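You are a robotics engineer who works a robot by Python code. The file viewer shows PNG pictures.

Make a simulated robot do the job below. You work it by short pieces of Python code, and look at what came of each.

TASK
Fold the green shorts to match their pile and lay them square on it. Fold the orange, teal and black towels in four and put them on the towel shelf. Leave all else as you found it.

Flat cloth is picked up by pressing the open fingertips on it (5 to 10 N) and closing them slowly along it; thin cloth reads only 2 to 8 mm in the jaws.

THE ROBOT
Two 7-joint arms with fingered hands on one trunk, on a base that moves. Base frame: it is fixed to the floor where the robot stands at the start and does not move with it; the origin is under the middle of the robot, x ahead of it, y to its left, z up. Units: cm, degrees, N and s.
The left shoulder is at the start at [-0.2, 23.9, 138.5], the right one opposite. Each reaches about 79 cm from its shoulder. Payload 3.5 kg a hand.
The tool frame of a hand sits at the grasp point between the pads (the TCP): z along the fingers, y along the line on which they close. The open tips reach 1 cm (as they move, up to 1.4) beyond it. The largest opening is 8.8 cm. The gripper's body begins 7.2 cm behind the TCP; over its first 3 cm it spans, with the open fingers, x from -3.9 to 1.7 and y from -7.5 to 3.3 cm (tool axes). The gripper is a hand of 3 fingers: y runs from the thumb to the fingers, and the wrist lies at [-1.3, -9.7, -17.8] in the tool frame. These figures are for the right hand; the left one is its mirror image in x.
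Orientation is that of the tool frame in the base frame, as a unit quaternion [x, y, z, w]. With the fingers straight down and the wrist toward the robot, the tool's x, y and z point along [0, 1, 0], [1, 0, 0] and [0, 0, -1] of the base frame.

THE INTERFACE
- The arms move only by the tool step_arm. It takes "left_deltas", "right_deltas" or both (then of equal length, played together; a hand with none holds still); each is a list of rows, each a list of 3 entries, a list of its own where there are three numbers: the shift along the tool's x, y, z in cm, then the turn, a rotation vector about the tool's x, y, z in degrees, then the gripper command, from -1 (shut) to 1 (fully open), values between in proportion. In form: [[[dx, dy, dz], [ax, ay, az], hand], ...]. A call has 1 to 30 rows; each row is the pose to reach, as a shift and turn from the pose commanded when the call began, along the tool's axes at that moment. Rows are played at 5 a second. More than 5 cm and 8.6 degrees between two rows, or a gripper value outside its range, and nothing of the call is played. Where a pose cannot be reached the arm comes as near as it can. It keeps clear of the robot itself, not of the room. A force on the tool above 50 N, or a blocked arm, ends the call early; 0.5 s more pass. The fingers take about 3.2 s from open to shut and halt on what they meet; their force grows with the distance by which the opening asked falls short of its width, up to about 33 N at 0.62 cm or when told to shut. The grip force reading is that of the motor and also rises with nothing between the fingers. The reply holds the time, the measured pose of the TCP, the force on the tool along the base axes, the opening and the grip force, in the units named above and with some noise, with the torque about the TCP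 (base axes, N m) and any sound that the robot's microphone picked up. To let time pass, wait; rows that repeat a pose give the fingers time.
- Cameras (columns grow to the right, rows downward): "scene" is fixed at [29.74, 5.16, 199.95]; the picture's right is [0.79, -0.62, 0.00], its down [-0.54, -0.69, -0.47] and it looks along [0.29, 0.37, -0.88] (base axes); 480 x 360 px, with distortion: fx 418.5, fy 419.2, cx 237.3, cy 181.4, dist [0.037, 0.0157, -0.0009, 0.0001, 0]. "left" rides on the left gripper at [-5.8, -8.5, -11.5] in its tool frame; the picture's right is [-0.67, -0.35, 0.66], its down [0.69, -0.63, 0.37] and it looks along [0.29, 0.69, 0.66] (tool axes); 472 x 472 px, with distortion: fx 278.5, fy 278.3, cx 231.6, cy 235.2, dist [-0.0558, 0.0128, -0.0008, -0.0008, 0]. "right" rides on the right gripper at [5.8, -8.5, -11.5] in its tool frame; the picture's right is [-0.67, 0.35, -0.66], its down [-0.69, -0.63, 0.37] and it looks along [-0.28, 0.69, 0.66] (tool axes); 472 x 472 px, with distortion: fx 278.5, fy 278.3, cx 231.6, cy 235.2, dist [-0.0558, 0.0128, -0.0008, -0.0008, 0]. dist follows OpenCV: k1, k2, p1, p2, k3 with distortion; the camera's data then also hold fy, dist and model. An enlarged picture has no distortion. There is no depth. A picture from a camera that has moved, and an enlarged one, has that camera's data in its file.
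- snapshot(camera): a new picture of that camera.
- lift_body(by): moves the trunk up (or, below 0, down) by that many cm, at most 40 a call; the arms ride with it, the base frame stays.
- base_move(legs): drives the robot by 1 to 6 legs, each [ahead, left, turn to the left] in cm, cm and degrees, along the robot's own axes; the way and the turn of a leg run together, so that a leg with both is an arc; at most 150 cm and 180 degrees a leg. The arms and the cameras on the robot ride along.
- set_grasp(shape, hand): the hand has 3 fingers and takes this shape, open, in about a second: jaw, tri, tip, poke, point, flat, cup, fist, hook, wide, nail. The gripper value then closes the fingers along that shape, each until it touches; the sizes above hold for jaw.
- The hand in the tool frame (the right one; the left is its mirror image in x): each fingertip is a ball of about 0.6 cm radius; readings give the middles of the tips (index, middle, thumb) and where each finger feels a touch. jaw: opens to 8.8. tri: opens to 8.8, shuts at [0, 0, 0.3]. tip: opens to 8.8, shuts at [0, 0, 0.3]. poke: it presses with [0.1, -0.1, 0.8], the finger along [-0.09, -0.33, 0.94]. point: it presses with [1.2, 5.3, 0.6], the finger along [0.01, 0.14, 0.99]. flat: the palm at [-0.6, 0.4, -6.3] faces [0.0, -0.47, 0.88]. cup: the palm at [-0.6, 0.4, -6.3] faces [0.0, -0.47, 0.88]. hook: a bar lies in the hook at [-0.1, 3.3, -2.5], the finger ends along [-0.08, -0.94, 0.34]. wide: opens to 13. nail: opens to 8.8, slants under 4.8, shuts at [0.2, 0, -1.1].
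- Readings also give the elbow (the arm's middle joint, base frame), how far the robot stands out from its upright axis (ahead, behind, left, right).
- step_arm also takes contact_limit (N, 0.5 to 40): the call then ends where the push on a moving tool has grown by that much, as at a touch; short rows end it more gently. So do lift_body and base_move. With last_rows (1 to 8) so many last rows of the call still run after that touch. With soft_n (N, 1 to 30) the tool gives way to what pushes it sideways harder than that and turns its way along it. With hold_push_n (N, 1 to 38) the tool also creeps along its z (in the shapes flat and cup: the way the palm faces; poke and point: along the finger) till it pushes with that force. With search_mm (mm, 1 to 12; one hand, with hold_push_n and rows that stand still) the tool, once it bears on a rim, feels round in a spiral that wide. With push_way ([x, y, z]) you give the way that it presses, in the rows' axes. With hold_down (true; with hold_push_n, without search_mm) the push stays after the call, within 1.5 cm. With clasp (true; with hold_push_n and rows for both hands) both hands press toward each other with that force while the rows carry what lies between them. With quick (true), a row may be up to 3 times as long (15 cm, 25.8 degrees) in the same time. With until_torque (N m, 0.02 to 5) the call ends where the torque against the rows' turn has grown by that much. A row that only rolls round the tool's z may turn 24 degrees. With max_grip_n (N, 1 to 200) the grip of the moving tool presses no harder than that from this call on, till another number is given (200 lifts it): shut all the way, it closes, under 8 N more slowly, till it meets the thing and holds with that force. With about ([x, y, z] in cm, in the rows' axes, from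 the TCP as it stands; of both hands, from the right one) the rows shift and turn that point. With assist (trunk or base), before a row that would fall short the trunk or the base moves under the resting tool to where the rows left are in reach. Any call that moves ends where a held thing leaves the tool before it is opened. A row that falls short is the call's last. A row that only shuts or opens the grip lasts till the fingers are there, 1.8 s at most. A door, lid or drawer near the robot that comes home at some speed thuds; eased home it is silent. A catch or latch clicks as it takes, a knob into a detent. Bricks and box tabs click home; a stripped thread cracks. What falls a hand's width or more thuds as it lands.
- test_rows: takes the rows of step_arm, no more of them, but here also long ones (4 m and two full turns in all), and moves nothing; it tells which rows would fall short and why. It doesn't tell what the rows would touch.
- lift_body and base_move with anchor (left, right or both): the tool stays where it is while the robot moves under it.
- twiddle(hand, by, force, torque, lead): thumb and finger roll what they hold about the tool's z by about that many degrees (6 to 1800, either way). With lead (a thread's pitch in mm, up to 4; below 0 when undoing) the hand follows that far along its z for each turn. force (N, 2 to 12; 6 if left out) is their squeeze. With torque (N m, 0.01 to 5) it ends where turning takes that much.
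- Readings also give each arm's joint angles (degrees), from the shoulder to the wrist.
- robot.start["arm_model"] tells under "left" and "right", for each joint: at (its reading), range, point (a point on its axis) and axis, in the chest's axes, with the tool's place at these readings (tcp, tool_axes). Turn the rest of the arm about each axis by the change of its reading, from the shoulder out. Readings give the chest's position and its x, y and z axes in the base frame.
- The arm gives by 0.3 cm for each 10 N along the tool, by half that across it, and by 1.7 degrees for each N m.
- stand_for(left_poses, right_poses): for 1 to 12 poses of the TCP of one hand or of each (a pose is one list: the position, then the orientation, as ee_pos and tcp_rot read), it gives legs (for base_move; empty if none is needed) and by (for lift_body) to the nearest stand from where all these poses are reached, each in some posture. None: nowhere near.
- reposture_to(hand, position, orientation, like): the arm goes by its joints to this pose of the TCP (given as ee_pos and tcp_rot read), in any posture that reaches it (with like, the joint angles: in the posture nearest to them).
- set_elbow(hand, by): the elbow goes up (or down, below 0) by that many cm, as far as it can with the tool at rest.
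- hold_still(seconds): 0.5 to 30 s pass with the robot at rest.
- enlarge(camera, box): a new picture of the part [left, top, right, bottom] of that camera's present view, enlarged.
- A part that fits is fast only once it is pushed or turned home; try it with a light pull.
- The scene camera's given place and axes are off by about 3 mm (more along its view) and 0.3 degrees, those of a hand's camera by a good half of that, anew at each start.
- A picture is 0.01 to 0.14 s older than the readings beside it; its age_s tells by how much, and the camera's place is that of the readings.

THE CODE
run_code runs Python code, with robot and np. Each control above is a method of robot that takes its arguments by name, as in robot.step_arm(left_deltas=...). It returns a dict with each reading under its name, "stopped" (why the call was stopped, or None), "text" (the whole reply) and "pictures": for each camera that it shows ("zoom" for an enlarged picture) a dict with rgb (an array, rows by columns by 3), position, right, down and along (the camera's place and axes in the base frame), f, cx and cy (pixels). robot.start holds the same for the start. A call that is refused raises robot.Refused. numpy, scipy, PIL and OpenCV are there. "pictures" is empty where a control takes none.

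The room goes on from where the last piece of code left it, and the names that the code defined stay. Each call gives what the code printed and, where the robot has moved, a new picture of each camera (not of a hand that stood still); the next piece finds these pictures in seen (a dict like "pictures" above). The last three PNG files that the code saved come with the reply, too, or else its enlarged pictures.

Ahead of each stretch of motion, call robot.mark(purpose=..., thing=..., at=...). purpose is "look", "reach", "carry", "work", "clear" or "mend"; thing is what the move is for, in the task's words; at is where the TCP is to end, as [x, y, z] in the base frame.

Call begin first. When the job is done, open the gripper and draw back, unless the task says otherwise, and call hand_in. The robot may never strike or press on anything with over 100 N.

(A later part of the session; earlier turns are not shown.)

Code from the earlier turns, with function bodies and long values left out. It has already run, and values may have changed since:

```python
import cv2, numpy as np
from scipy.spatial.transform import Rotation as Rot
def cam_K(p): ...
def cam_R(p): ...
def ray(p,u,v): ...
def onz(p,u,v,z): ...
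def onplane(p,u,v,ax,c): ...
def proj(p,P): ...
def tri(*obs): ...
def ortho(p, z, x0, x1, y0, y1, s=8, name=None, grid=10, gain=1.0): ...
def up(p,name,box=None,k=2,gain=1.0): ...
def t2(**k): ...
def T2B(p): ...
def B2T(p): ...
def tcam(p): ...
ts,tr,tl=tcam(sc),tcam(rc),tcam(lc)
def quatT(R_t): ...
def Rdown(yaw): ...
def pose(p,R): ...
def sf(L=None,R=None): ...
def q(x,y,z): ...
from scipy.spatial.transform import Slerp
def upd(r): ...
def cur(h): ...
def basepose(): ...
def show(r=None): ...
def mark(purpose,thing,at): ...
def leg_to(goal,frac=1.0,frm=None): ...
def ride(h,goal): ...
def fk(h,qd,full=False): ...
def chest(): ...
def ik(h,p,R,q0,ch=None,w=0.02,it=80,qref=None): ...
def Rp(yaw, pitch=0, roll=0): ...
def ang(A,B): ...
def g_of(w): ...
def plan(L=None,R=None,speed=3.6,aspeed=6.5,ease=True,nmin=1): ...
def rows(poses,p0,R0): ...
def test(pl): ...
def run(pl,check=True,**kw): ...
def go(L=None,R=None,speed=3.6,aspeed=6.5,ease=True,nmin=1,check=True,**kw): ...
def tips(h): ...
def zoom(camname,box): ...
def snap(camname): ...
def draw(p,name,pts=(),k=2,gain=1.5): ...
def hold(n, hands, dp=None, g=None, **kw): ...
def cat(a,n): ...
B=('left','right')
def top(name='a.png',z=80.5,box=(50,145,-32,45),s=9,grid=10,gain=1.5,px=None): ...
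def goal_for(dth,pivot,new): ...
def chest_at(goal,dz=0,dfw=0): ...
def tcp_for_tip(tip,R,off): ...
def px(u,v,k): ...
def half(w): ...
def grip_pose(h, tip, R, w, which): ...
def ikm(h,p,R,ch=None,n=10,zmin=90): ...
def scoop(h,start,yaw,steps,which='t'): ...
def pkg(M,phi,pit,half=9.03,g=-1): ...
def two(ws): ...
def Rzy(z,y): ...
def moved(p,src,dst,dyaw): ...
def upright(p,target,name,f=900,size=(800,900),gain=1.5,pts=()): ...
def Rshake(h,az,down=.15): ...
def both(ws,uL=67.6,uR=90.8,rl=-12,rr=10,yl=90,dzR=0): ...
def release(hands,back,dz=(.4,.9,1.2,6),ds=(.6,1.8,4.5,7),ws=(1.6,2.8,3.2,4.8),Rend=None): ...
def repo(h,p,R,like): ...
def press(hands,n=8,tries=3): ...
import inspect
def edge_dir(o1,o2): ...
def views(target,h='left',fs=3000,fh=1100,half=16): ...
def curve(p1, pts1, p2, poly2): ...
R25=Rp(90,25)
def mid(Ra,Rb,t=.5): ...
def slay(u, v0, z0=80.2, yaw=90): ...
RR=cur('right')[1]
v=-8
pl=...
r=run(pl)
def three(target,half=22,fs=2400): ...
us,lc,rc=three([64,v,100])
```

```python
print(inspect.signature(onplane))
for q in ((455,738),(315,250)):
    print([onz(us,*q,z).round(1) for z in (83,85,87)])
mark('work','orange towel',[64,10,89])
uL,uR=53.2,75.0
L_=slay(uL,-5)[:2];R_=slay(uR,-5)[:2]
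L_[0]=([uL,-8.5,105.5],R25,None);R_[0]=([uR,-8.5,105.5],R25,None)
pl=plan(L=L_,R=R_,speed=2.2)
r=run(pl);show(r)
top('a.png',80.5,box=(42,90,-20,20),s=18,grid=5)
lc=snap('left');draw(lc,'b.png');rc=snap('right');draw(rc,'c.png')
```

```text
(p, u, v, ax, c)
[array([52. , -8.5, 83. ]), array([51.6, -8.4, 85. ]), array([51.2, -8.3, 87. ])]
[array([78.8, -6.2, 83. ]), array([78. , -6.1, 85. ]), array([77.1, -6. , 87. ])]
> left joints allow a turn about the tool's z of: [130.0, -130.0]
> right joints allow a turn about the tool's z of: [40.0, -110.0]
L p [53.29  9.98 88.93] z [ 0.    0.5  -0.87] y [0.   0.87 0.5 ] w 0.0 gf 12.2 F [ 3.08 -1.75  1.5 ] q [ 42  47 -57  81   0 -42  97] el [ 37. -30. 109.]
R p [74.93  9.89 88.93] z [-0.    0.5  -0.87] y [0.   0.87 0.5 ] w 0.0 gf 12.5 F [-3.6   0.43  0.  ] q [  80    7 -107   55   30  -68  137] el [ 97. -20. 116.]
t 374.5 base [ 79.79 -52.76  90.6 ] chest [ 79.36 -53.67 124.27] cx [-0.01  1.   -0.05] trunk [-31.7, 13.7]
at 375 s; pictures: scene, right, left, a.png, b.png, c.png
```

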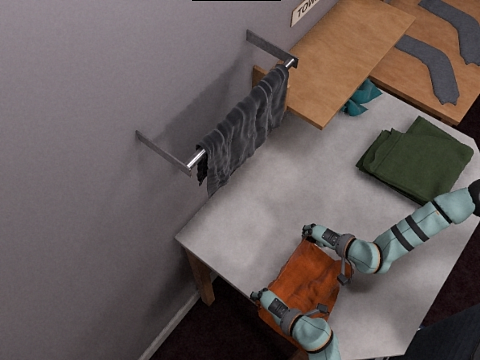

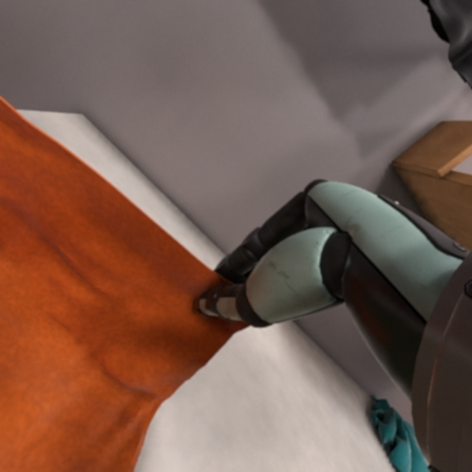

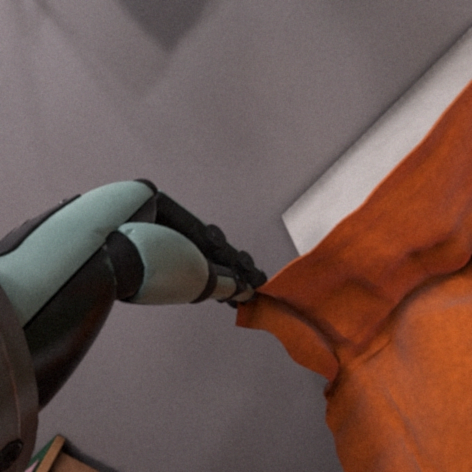

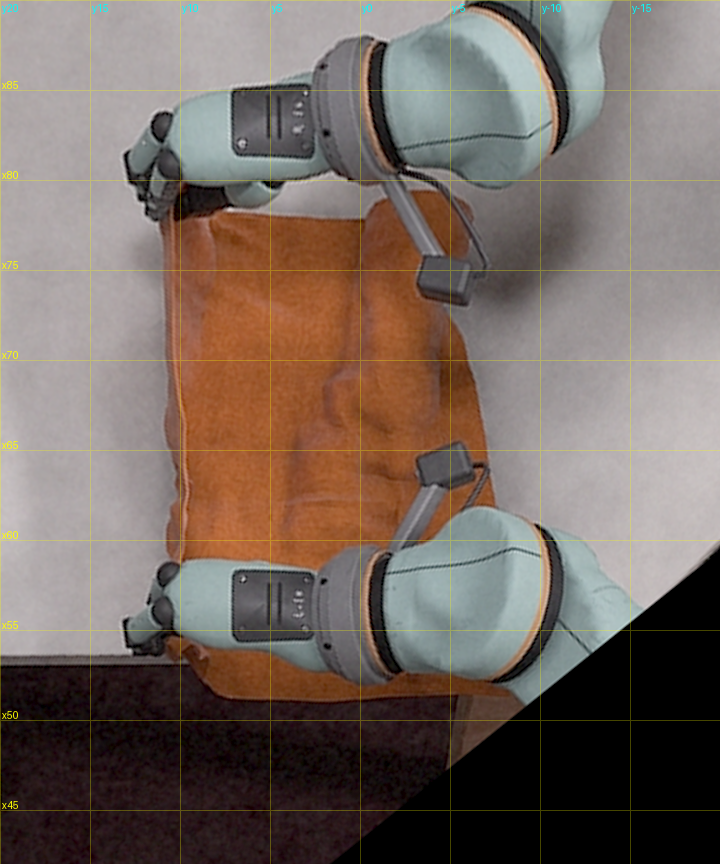

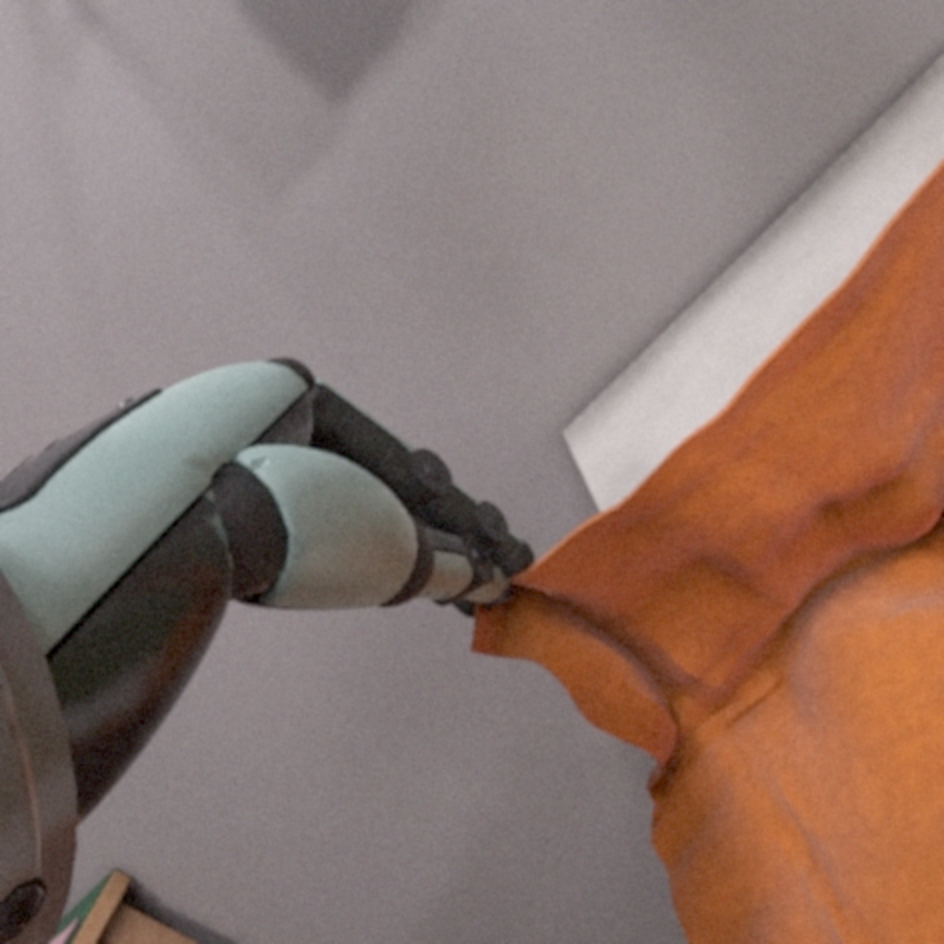

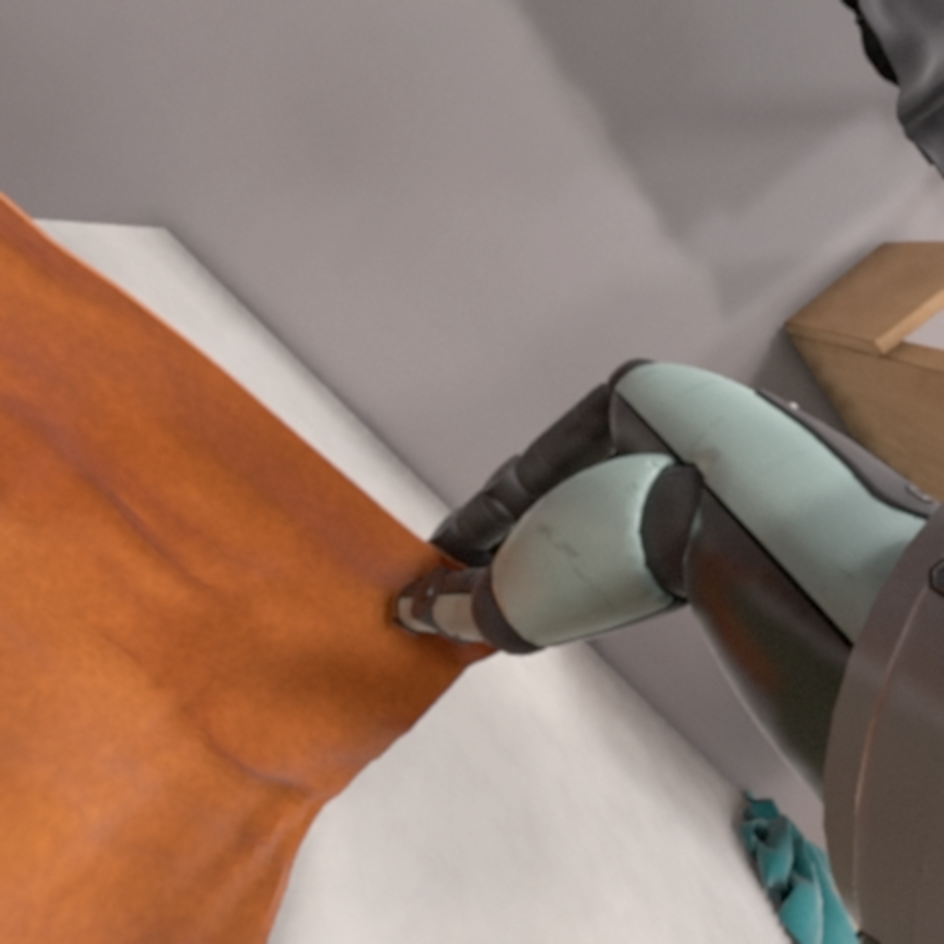

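```python
p=top('a.png',80.5,box=(58,84,-13,13),s=32,grid=5)
print(test(plan(L=[([uL,14,86.5],Rp(90,35),None)],R=[([uR-.3,15,86.5],Rp(90,35),None)])))
```

```text
right hand would fall short: row 3 (row 3: the arm is stretched; short by 1.0 cm and 1.0 degrees; the last pose is in reach with the trunk moved by -10.0 cm; with assist the robot looks for a place from which the rows are in reach)
at 375 s; pictures: scene, a.png
```

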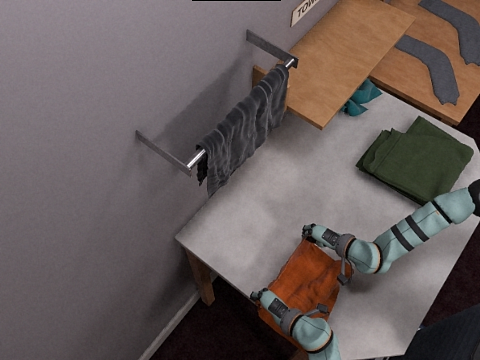

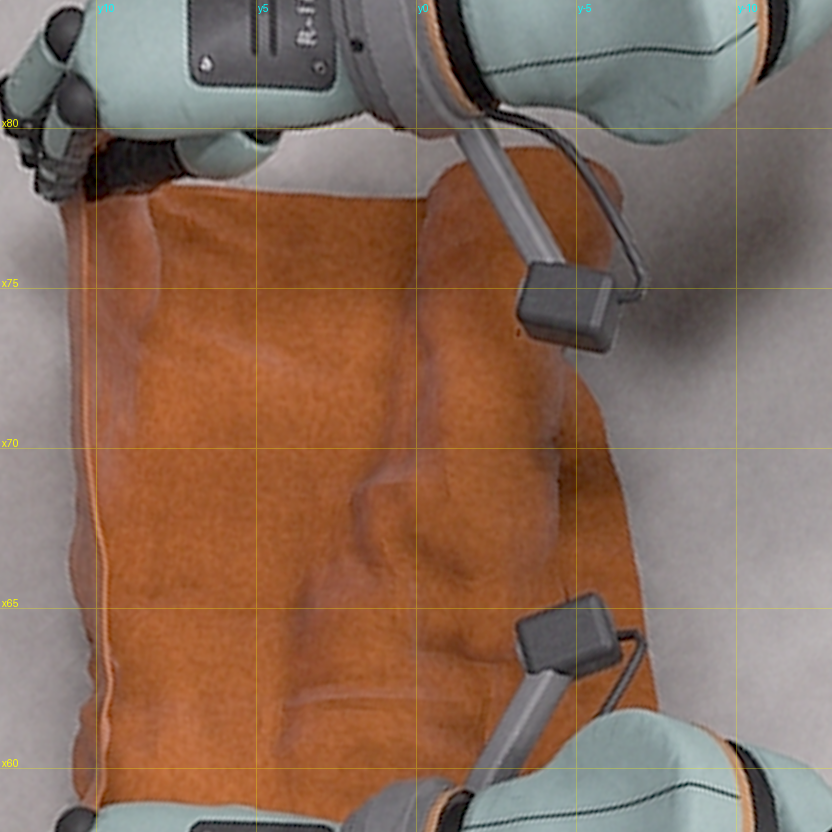

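```python
mark('mend','orange towel',[64,12,90])
path=[(1,100,27),(-5,106.5,25),(-9.5,107.8,25),(-8,106.2,25),(-3.5,104.4,25),(1.5,101,27),(7,95.5,30),(12,90,32)]
pl=plan(L=[([uL,v,z],Rp(90,p),None) for v,z,p in path],R=[([uR-.3,v,z],Rp(90,p),None) for v,z,p in path],speed=1.9)
print(test(pl),len(pl['left']))
r=run(pl);show(r)
top('a.png',80.5,box=(42,90,-20,20),s=18,grid=5)
lc=snap('left');draw(lc,'b.png');rc=snap('right');draw(rc,'c.png')
```

```text
every row is in reach 31
> left joints allow a turn about the tool's z of: [110.0, -120.0]
> right joints allow a turn about the tool's z of: [30.0, -90.0]
L p [53.18 12.02 90.02] z [ 0.    0.53 -0.85] y [0.   0.85 0.53] w 0.0 gf 11.9 F [ 2.94 -1.92  2.1 ] q [ 44  45 -57  77  -3 -40  97] el [ 38. -30. 109.]
R p [74.73 12.   90.  ] z [ 0.    0.53 -0.85] y [0.   0.85 0.53] w 0.0 gf 13.0 F [-2.12  0.6   0.7 ] q [  80    5 -106   49   29  -64  135] el [ 96. -20. 116.]
t 382.4 base [ 79.79 -52.76  90.6 ] chest [ 79.35 -53.64 124.21] cx [-0.01  1.   -0.05] trunk [-31.7, 13.7]
at 382 s; pictures: scene, right, left, a.png, b.png, c.png
```

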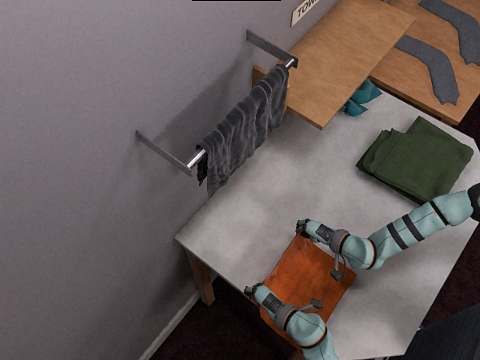

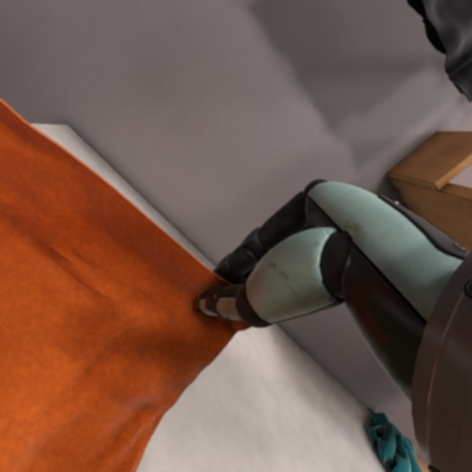

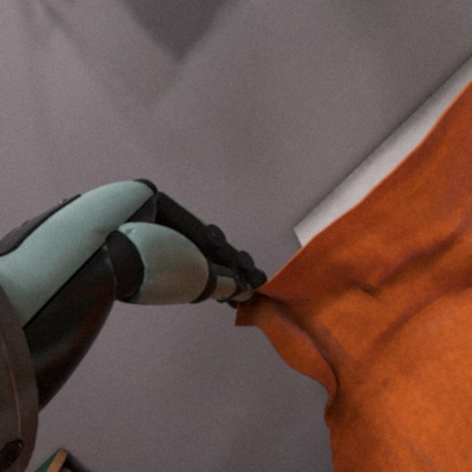

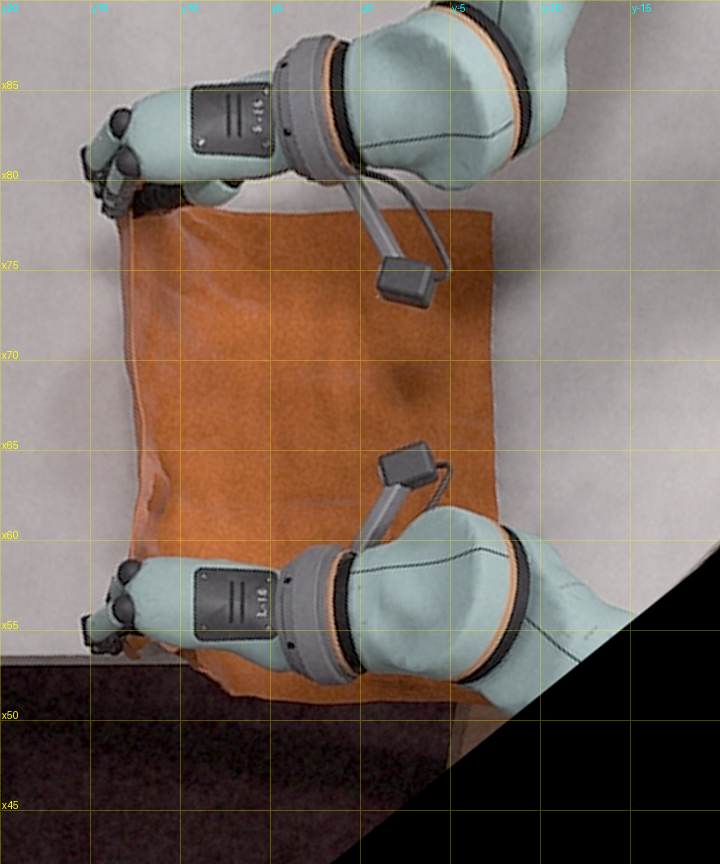

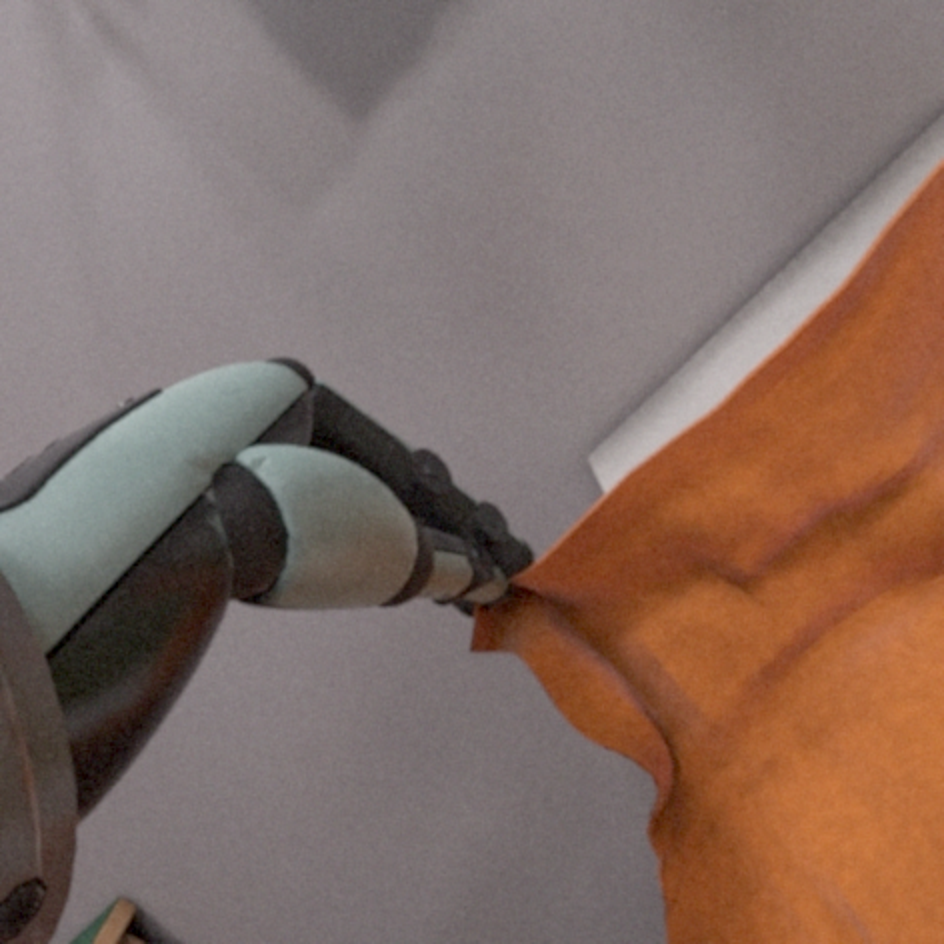

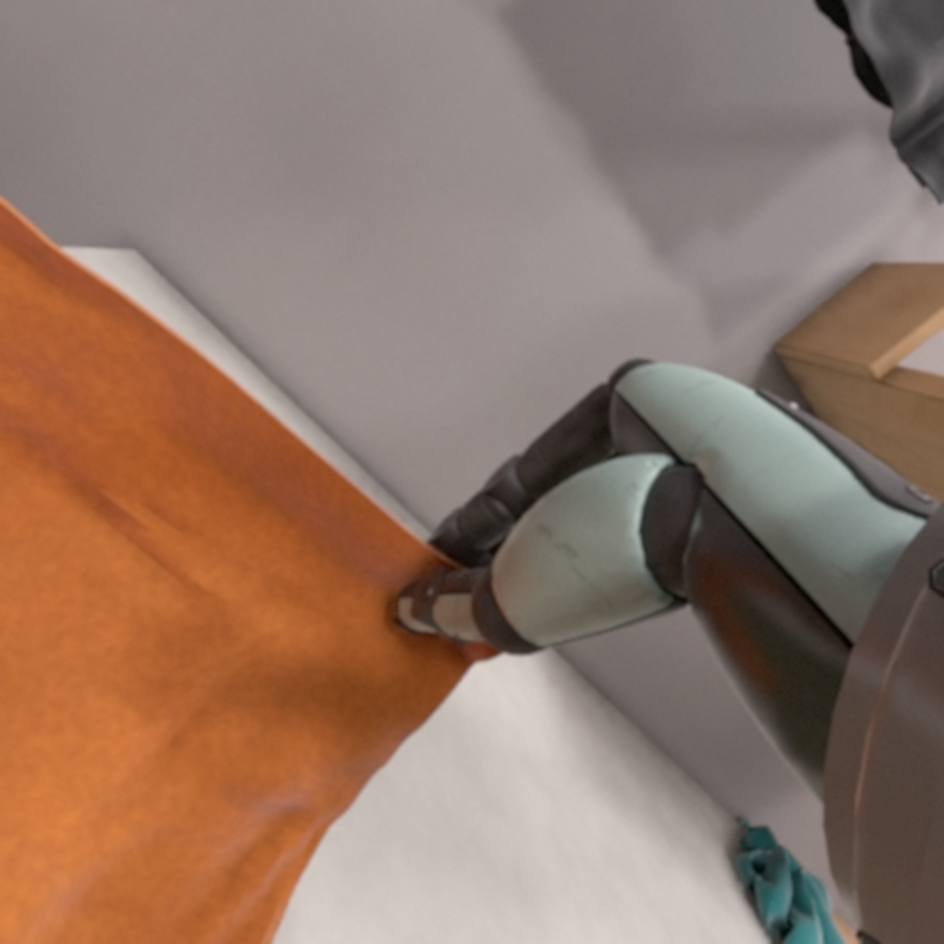

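```python
mark('work','orange towel',[64,-7,82.5])
path=[(6,91,31),(.8,89,31),(-4.7,85.6,32),(-7,82.5,34)]
pl=plan(L=[([53.3,v-.5,z],Rp(90,p),None) for v,z,p in path],R=[([74.9,v+.4,z],Rp(90,p),None) for v,z,p in path],speed=1.9)
r=run(pl);show(r)
top('a.png',81,box=(44,86,-16,14),s=22,grid=5)
lc=snap('left');draw(lc,'b.png');rc=snap('right');draw(rc,'c.png')
```

```text
> left joints allow a turn about the tool's z of: [280.0, -110.0]
> right joints allow a turn about the tool's z of: [50.0, -200.0]
L p [53.44 -7.48 82.51] z [-0.    0.56 -0.83] y [-0.    0.83  0.56] w 0.0 gf 12.5 F [ 0.87 -2.87  1.5 ] q [ 13  52 -55 105 -29 -56 117] el [ 33. -43. 104.]
R p [74.95 -6.6  82.49] z [ 0.    0.56 -0.83] y [-0.    0.83  0.56] w 0.0 gf 13.1 F [-1.43 -0.38 -0.3 ] q [  55   10  -97   81   13 -104  147] el [102. -25. 105.]
t 385.5 base [ 79.78 -52.76  90.6 ] chest [ 79.37 -53.81 124.26] cx [-0.01  1.   -0.05] trunk [-31.7, 13.7]
at 386 s; pictures: scene, right, left, a.png, b.png, c.png
```

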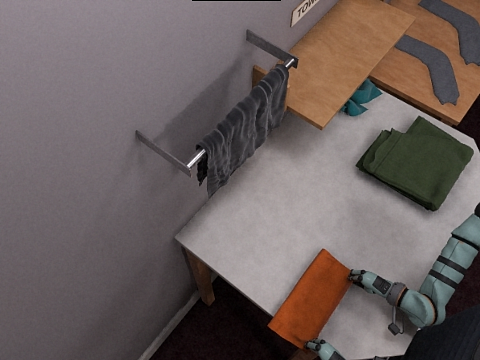

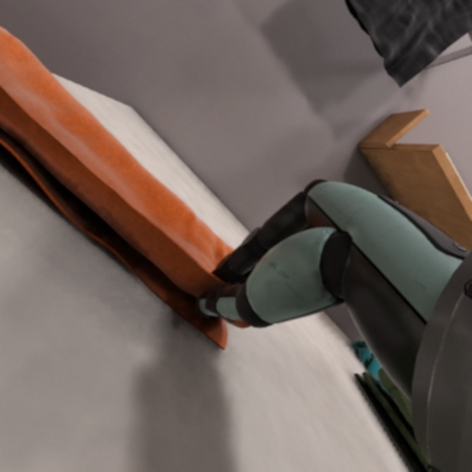

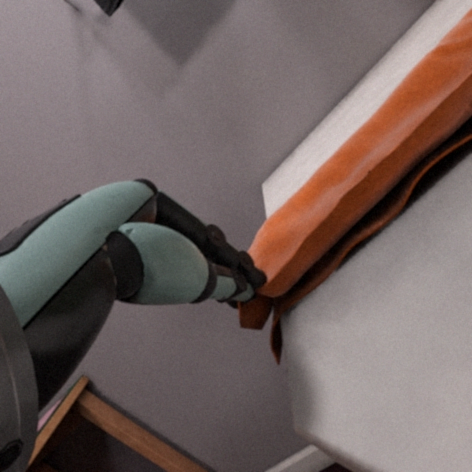

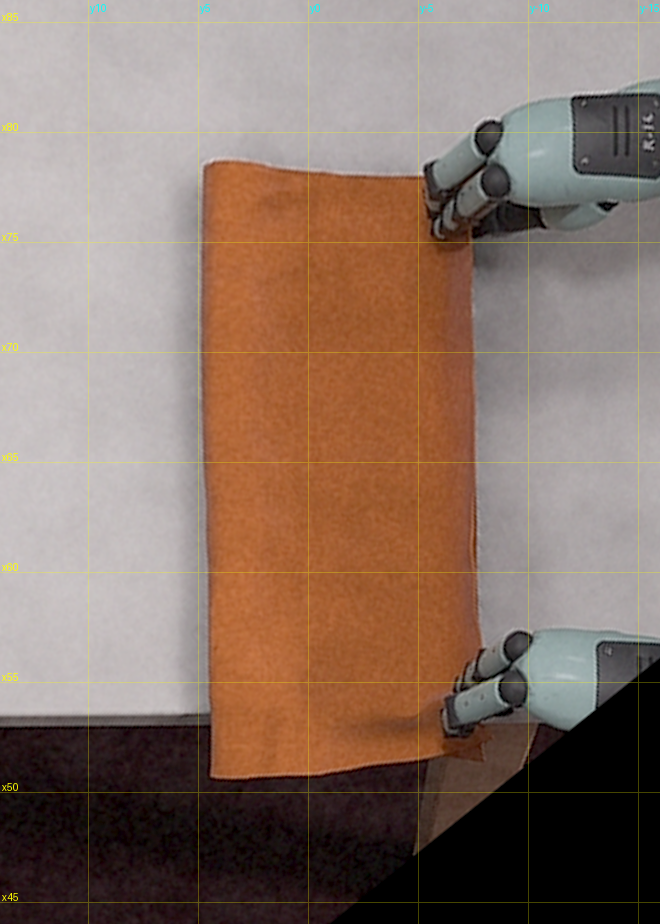

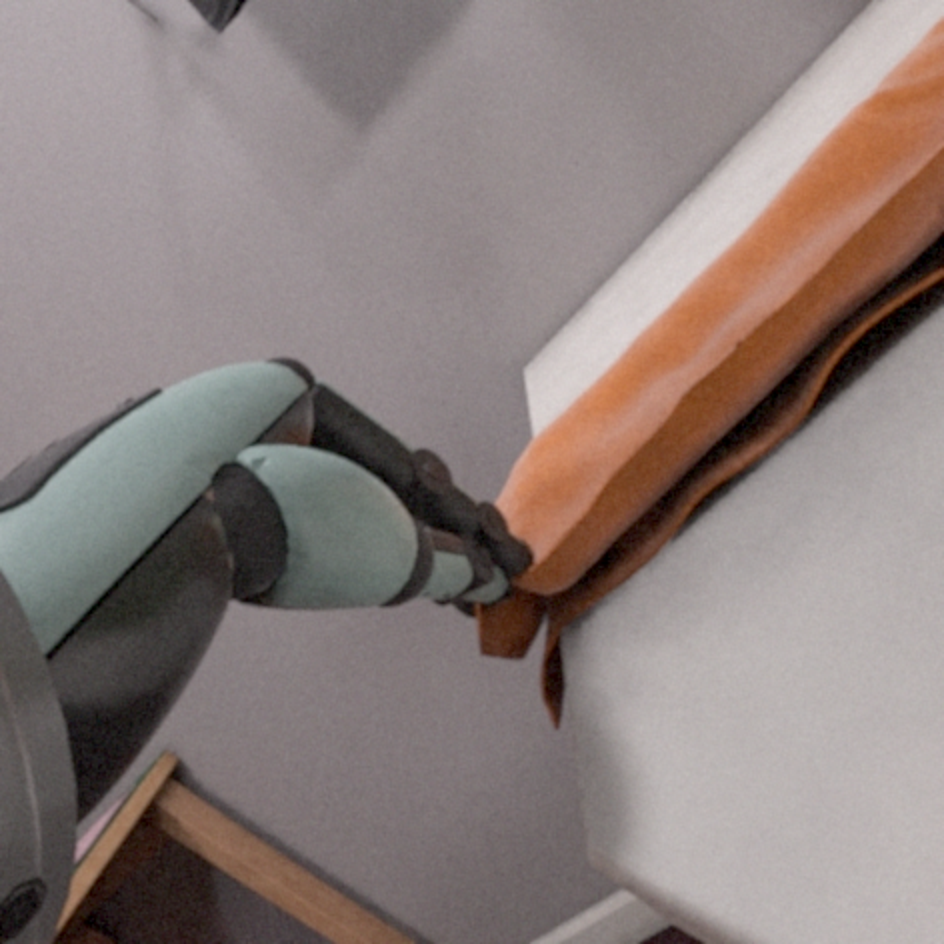

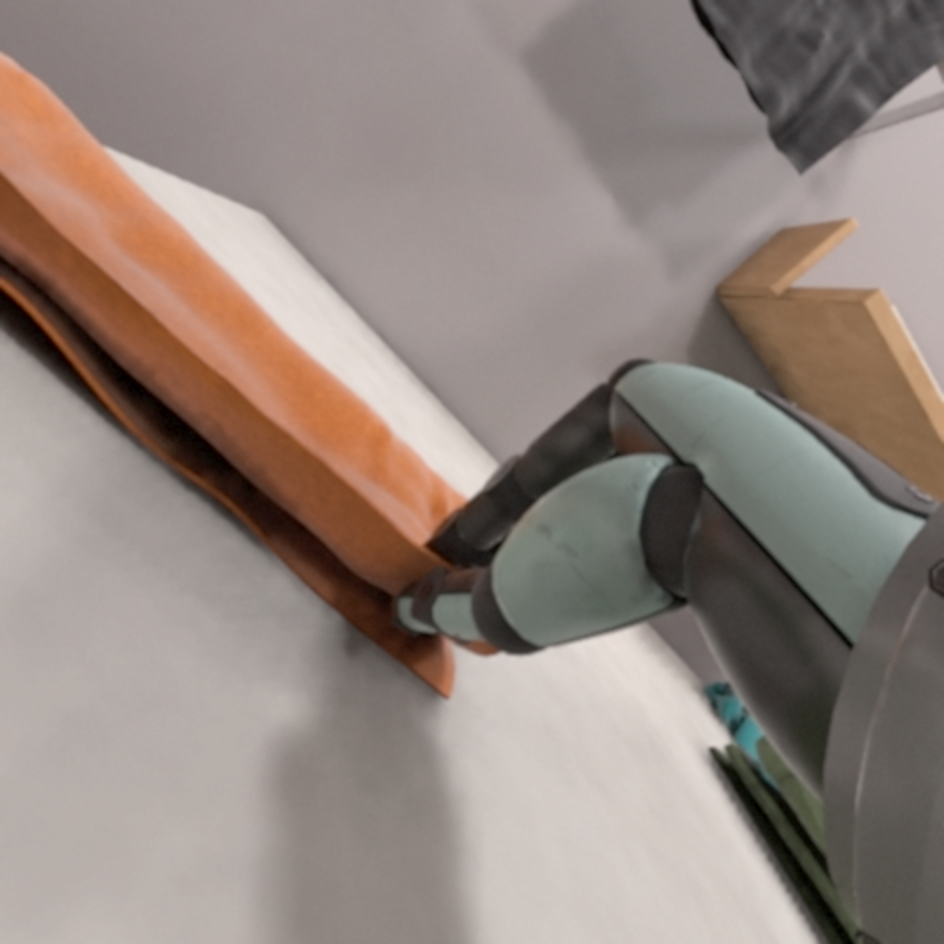

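```python
mark('clear','orange towel',[64,-14,88.5])
pre=hold(2,B,[0,.6,-.2])
rel=release(B,[0,-1,0])
pl={h:pre[h]+[(p+np.array([0,.6,-.2]),R,g) for p,R,g in rel[h]] for h in B}
r=run(pl);show(r)
top('a.png',81,box=(44,86,-16,14),s=22,grid=5)
lc=snap('left');draw(lc,'b.png')
print([l for l in r['text'].split('\n') if 'stands out' in l])
print(sf(L=[([52.2,-1.5,80.5],Rp(0,55)),([46,-1.5,81],Rp(0,55)),([62,-1.5,110],Rp(0,20))]))
```

```text
> left joints allow a turn about the tool's z of: [280.0, -100.0]
> right joints allow a turn about the tool's z of: [50.0, -160.0]
L p [ 53.34 -13.84  88.25] z [-0.    0.56 -0.83] y [-0.    0.83  0.56] w 4.7 gf 0.2 F [ 1.14 -1.71  2.2 ] q [  4  61 -51 125 -24 -65 114] el [ 30. -48. 108.]
R p [ 74.97 -12.95  88.24] z [ 0.    0.56 -0.83] y [-0.    0.83  0.56] w 4.64 gf 0.0 F [-0.24 -0.15  0.7 ] q [  49   14  -91  101   17 -123  144] el [104. -27. 103.]
t 388.1 base [ 79.79 -52.76  90.6 ] chest [ 79.34 -53.83 124.24] cx [-0.01  1.   -0.05] trunk [-31.7, 13.7]
['stands out: [44.0, 26.0, 57.0, 32.0]']
legs: [[7.5, 7.5, 0.0]]
by: -20.0
at 388 s; pictures: scene, right, left, a.png, b.png
```

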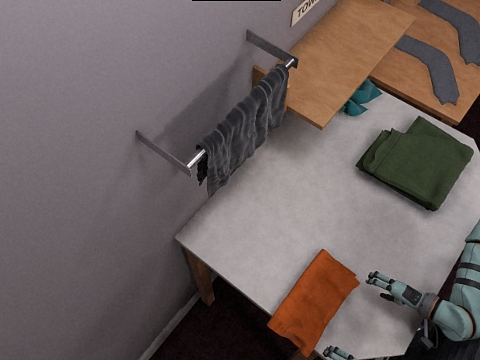

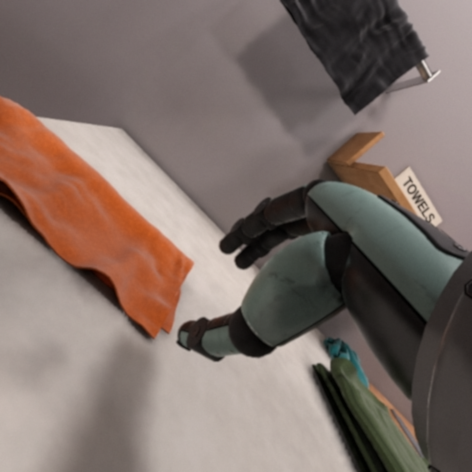

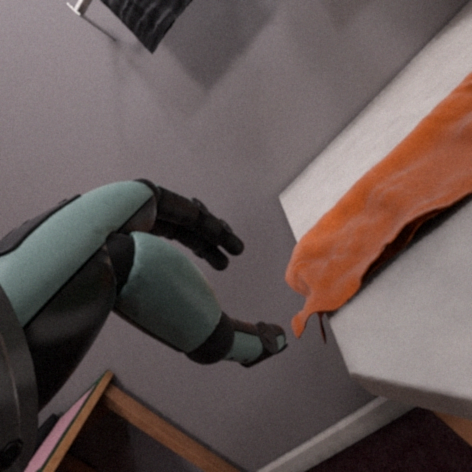

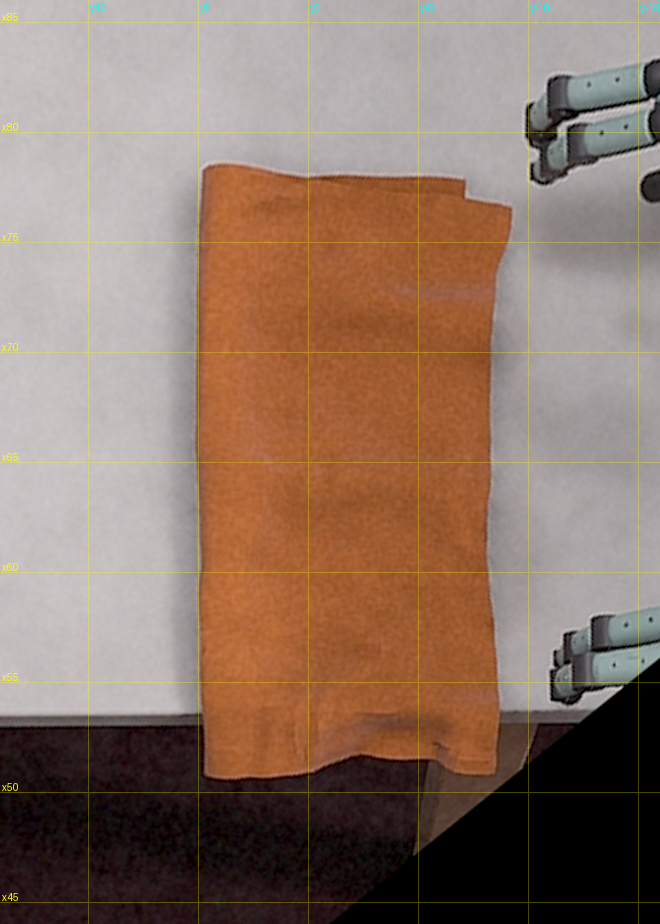

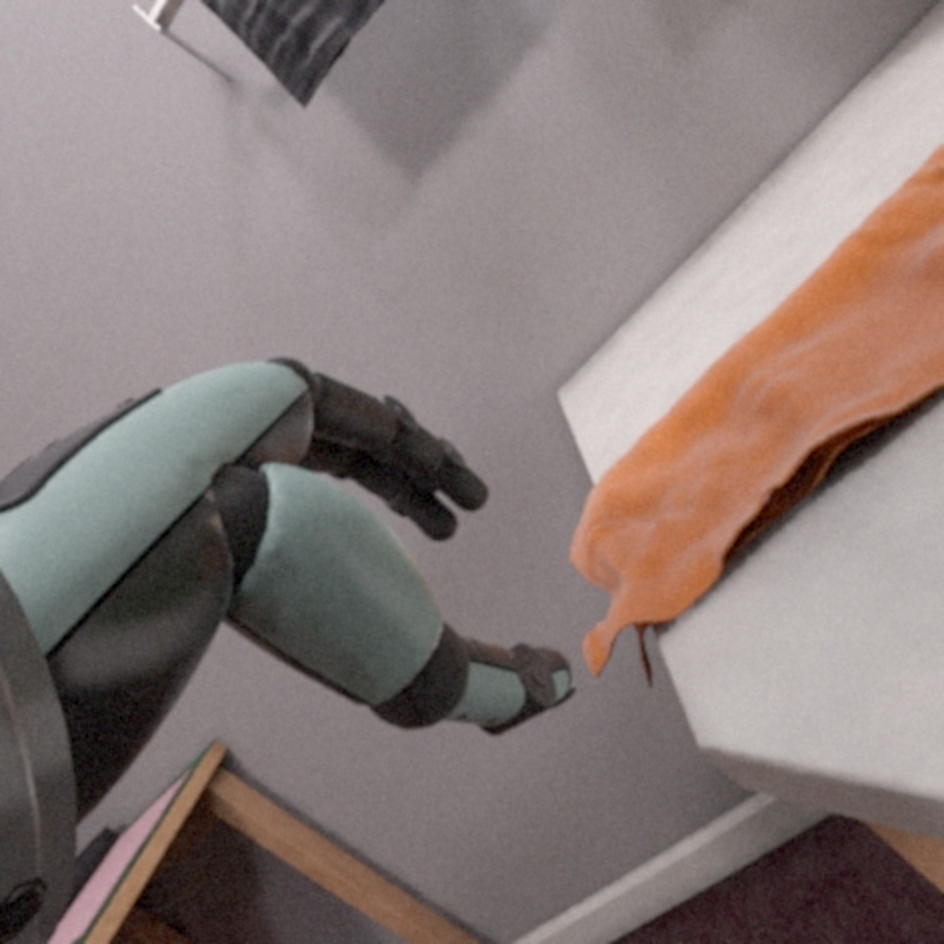

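```python
def unride(goal,p,R):
    b=basepose();Rz=Rot.from_euler('z',b[2]-goal[2],degrees=True).as_matrix()
    return Rz@(np.array(p,float)-[goal[0],goal[1],0])+[b[0],b[1],0],Rz@R
def rel(ahead,left,z,yaw,pitch):
    b=basepose();a=np.radians(b[2])
    return np.array([b[0]+ahead*np.cos(a)-left*np.sin(a),b[1]+ahead*np.sin(a)+left*np.cos(a),z]),Rp(b[2]+yaw,pitch)
def chain(h,goal,poses,q0):
    ch=chest_at(goal);q=np.array(q0,float)
    for p,R in poses:
        q,e1,e2,pts=ik(h,np.array(p,float),R,q,ch);print('  ',np.round(p,1),q.round(),round(e1,1),round(e2,1),'el',pts[3].round())
    return q
g1=[64,-47.5,50]
q=chain('left',g1,[([46,-1.5,92],Rp(0,55)),([47,-1.5,79],Rp(0,60)),([52.2,-1.5,80.5],Rp(0,60)),([56,-1.5,92],Rp(0,45)),([64,-1.5,108],Rp(10,25)),([70,5,122],Rp(60,25))],[4,61,-51,125,-24,-65,114])
for g2 in ([125,-46,50],[125,-46,35]):
    print(g2);chain('left',g2,[([131,5,125],Rp(70,25)),([131,14,139],Rp(90,30)),([131,25,137],Rp(90,30)),([131,37,124],Rp(90,30)),([131,23,115.5],Rp(90,35))],q)
print(unride(g1,[46,-1.5,92],Rp(0,55))[0],leg_to(g1))
```

```text
   [46.  -1.5 92. ] [  25.   94. -104.   90.  -99. -109.  170.] 2.9 53.4 el [ 27.  -7. 124.]
   [47.  -1.5 79. ] [  14.   65.  -95.   55.  -90. -123.  170.] 3.6 65.0 el [ 30.  -9. 109.]
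   [52.2 -1.5 80.5] [  23.   67. -103.   65.  -90. -114.  170.] 3.0 55.1 el [ 32.  -7. 111.]
   [56.  -1.5 92. ] [  70.   87. -145.  104.  -93.  -87.  170.] 2.0 33.8 el [ 34.  -2. 127.]
   [ 64.   -1.5 108. ] [ 118.  124. -139.  138.  -61.   11.  133.] 0.0 0.0 el [ 23. -14. 131.]
   [ 70   5 122] [ -1. 145.  10. 137.  62. -48. 125.] 0.0 0.0 el [ 37. -15. 149.]
[125, -46, 50]
   [131   5 125] [ -2. 145.  21. 136.  84. -66. 126.] 0.0 0.0 el [ 99. -14. 149.]
   [131  14 139] [-19. 145.  46. 100. 103. -94. 115.] 0.4 0.8 el [102. -11. 148.]
   [131  25 137] [-41. 145.  57.  80.  91. -81. 100.] 0.8 0.9 el [104.  -6. 144.]
   [131  37 124] [-64. 145.  57.  57.  77. -54.  96.] 9.6 9.6 el [105.  -2. 138.]
   [131.   23.  115.5] [-64. 145.  55. 103.  60. -86. 142.] 0.1 0.1 el [105.  -2. 138.]
[125, -46, 35]
   [131   5 125] [ 40. 145. -20. 142.  88. -70. 122.] 5.4 7.6 el [ 97. -13. 147.]
   [131  14 139] [ 20. 145.   2. 115. 108. -91. 115.] 0.0 0.0 el [102. -11. 149.]
   [131  25 137] [  3. 136.   7.  98.  94. -81. 104.] 0.0 0.0 el [104.  -5. 146.]
   [131  37 124] [-37. 137.  16.  79.  75. -51. 108.] 0.0 0.0 el [111.  -0. 142.]
   [131.   23.  115.5] [-28. 132.  10. 120.  61. -87. 152.] 0.0 0.0 el [107.  -1. 142.]
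[ 36.19 -29.55  92.  ] [-0.3743547970335894, 16.99304700651374, -40.599999999999994]
at 388 s; pictures: none, as the robot has not moved
```

```python
def chain(h,goal,poses,q0,dz=0,dfw=0,quiet=False):
    ch=chest_at(goal,dz,dfw);q=np.array(q0,float);q0=q.copy()
    for p,R in poses:
        q,e1,e2,pts=ik(h,np.array(p,float),R,q,ch,qref=q0)
        if not quiet: print('  ',np.round(p,1),q.round(),round(e1,1),round(e2,1),'el',pts[3].round())
    return q
qn=[20,40,-30,110,30,-60,60]
for g1 in ([48,-48,60],[52,-50,75],[42,-46,50],[60,-48,90]):
    print(g1);q=chain('left',g1,[([46,-1.5,90],Rp(10,50)),([52.2,-1.5,80.5],Rp(0,50)),([64,-1.5,108],Rp(10,25))],qn)
for g2,dz in (([125,-45,50],13),([130,-43,60],13),([125,-45,35],13),([135,-43,75],13)):
    print(g2);chain('left',g2,[([131,14,139],Rp(90,45)),([131,25,137],Rp(90,45)),([131,37,124],Rp(90,40)),([131,23,115.5],Rp(90,35))],qn,dz=dz)
```

```text
[48, -48, 60]
   [46.  -1.5 90. ] [  2.  64. -38. 100.   2.  38.  26.] 0.0 0.0 el [  7. -18. 109.]
   [52.2 -1.5 80.5] [ 19.  47. -53.  70. -13.  56.  24.] 0.0 0.0 el [ 16. -15. 103.]
   [ 64.   -1.5 108. ] [ 64.  68. -65. 120.  61. -31.  42.] 0.0 0.1 el [ 19.  -4. 123.]
[52, -50, 75]
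   [46.  -1.5 90. ] [ 28.  58. -56.  84.  -9.  48.  36.] 0.0 0.0 el [ 10. -22. 109.]
   [52.2 -1.5 80.5] [ 38.  34. -67.  46. -21.  72.  25.] 0.0 0.0 el [ 22. -19. 104.]
   [ 64.   -1.5 108. ] [ 100.   55. -106.  105.   26.    0.   73.] 0.0 0.0 el [ 23. -10. 133.]
[42, -46, 50]
   [46.  -1.5 90. ] [-14.  55. -22. 108.  -4.  27.  30.] 0.0 0.0 el [  4. -16. 107.]
   [52.2 -1.5 80.5] [  8.  47. -43.  79.  -8.  45.  21.] 0.0 0.0 el [ 13. -11. 102.]
   [ 64.   -1.5 108. ] [ 56.  69. -56. 125.  52. -43.  58.] 0.0 0.0 el [ 19.   2. 121.]
[60, -48, 90]
   [46.  -1.5 90. ] [ 42.  50. -68.  71. -18.  64.  36.] 0.0 0.0 el [ 17. -26. 110.]
   [52.2 -1.5 80.5] [ 50.  15. -80.  11. -31. 103.  15.] 0.1 0.3 el [ 34. -21. 104.]
   [ 64.   -1.5 108. ] [  97.   49. -100.  101.  -18.   13.  104.] 0.0 0.0 el [ 24. -16. 131.]
[125, -45, 50]
   [131  14 139] [  45.   27.   -5.  130.   23. -138.   80.] 0.0 0.0 el [116.  -2. 120.]
   [131  25 137] [  44.   43.   -7.  111.   22. -111.   81.] 0.0 0.0 el [109.   1. 123.]
   [131  37 124] [ 44.  47. -18.  78.  10. -75.  84.] 0.0 0.0 el [108.   1. 124.]
   [131.   23.  115.5] [ 24.  38. -16. 106.   8. -97.  92.] 0.0 0.0 el [105.  -6. 116.]
[130, -43, 60]
   [131  14 139] [  47.   24.   -9.  132.   26. -136.   79.] 0.0 0.0 el [115.  -3. 120.]
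   [131  25 137] [  48.   39.  -12.  111.   23. -108.   79.] 0.0 0.0 el [109.  -0. 123.]
   [131  37 124] [ 49.  42. -23.  78.  10. -72.  81.] 0.0 0.0 el [109.  -0. 124.]
   [131.   23.  115.5] [ 28.  35. -21. 107.   8. -93.  89.] 0.0 0.0 el [105.  -7. 116.]
[125, -45, 35]
   [131  14 139] [  37.   25.   17.  142.   17. -138.   62.] 0.4 0.8 el [124.  -3. 117.]
   [131  25 137] [  28.   39.   21.  124.   19. -113.   65.] 0.0 0.0 el [115.   1. 118.]
   [131  37 124] [ 20.  47.  14.  93.   9. -78.  72.] 0.0 0.0 el [110.   1. 119.]
   [131.   23.  115.5] [  5.  31.  11. 119.   4. -94.  79.] 0.0 0.0 el [108.  -8. 112.]
[135, -43, 75]
   [131  14 139] [  52.   23.  -16.  124.   27. -123.   77.] 0.0 0.0 el [113.  -7. 122.]
   [131  25 137] [ 57.  32. -22. 101.  22. -95.  76.] 0.0 0.0 el [109.  -5. 125.]
   [131  37 124] [ 62.  30. -33.  61.   8. -58.  76.] 0.0 0.0 el [112.  -4. 127.]
   [131.   23.  115.5] [ 38.  29. -30.  97.   7. -81.  83.] 0.0 0.0 el [107. -11. 117.]
at 388 s; pictures: none, as the robot has not moved
```

```python
g1=[48,-48,60]
pp,RR_=unride(g1,[45,-1.5,89],Rp(10,50));print(pp)
pk=rel(33,-24,106,0,30)
mark('reach','orange towel',[45,-1.5,89])
pl=plan(L=[(pp,RR_,g_of(4.4))],R=[(pk[0],pk[1],None)])
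print(test(pl))
r=run(pl);show(r)
r=upd(robot.base_move(legs=[leg_to(g1)]));show(r);print(r.get('stopped'))
top('a.png',80.5,box=(40,82,-16,14),s=22,grid=5)
lc=snap('left');draw(lc,'b.png')
```

```text
[ 53.54 -14.27  89.  ]
left hand would fall short: row 8, 9, 10, 11 (row 8: joint 7 at its end (1 is at the shoulder); short by 0.0 cm and 4.0 degrees; another posture of the arm reaches the last pose; with assist the robot looks for a place from which the rows are in reach)
right hand would fall short: row 7, 8, 9, 10, 11 (row 7: joint 4 at its end (1 is at the shoulder); short by 3.2 cm and 0.0 degrees; the last pose is in reach with the trunk moved by 10.0 cm; with assist the robot looks for a place from which the rows are in reach)
Traceback (most recent call last):
  File "code141", line 7, in <module>
    r=run(pl);show(r)
  File "code14", line 44, in run
    if 'every row is in reach' not in t: raise RuntimeError('NOT RUN: '+t)
                                         ^^^^^^^^^^^^^^^^^^^^^^^^^^^^^^^^^
RuntimeError: NOT RUN: left hand would fall short: row 8, 9, 10, 11 (row 8: joint 7 at its end (1 is at the shoulder); short by 0.0 cm and 4.0 degrees; another posture of the arm reaches the last pose; with assist the robot looks for a place from which the rows are in reach)
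right hand would fall short: row 7, 8, 9, 10, 11 (row 7: joint 4 at its end (1 is at the shoulder); short by 3.2 cm and 0.0 degrees; the last pose is in reach with the trunk moved by 10.0 cm; with assist the robot looks for a place from which the rows are in reach)
at 388 s; pictures: scene
```

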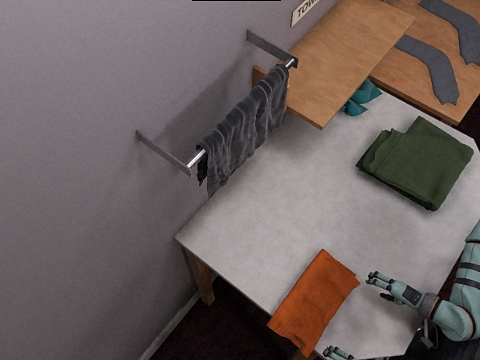

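```python
pk=rel(42,-22,102,0,34)
mark('clear','orange towel',pk[0])
r=go(R=[(pk[0],pk[1],None)]);
mark('reach','orange towel',[45,-1.5,89])
r=upd(robot.base_move(legs=[leg_to(g1)]));show(r);print(r.get('stopped'))
q=chain('left',basepose(),[([45,-1.5,86],Rp(5,52))],[2,64,-38,100,2,38,26])
r=repo('left',np.array([45,-1.5,86]),Rp(5,52),q);show(r)
top('a.png',80.5,box=(40,82,-16,14),s=22,grid=5)
lc=snap('left');draw(lc,'b.png')
```

```text
> right joints allow a turn about the tool's z of: [100.0, -100.0]
L p [44.51 -1.48 88.26] z [ 0.28  0.49 -0.83] y [0.41 0.72 0.56] w 4.7 gf 0.1 F [ 0.86 -2.46  2.6 ] q [  4  61 -51 125 -24 -66 114] el [  8. -19. 108.]
R p [ 87.79 -22.63 102.01] z [ 0.27  0.49 -0.83] y [0.41 0.72 0.56] w 4.67 gf 0.0 F [0.18 0.78 1.1 ] q [ 40  75 -68 144  12 -92 124] el [100. -59. 118.]
t 393.4 base [ 47.77 -48.15  60.8 ] chest [ 47.04 -49.13 124.14] cx [ 0.49  0.87 -0.05] trunk [-31.7, 13.8]
None
   [45.  -1.5 86. ] [  8.  60. -45.  85.  -7.  54.  23.] 0.0 0.0 el [  9. -18. 107.]
repo [  8.  60. -45.  85.  -7.  54.  23.] 0.0 0.0 [  9. -18. 107.]
L p [45.   -1.54 85.99] z [ 0.79  0.07 -0.61] y [0.61 0.06 0.79] w 4.7 gf 0.1 F [ 0.85 -1.64  1.8 ] q [  8  60 -44  85  -8  54  24] el [  9. -18. 107.]
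R p [ 87.89 -22.69 101.98] z [ 0.27  0.49 -0.83] y [0.41 0.72 0.56] w 4.67 gf 0.2 F [0.63 0.06 0.8 ] q [ 40  75 -68 144  12 -92 124] el [100. -59. 118.]
t 395.7 base [ 47.78 -48.15  60.8 ] chest [ 47.18 -49.18 124.15] cx [ 0.49  0.87 -0.05] trunk [-31.7, 13.8]
at 396 s; pictures: scene, right, left, a.png, b.png
```

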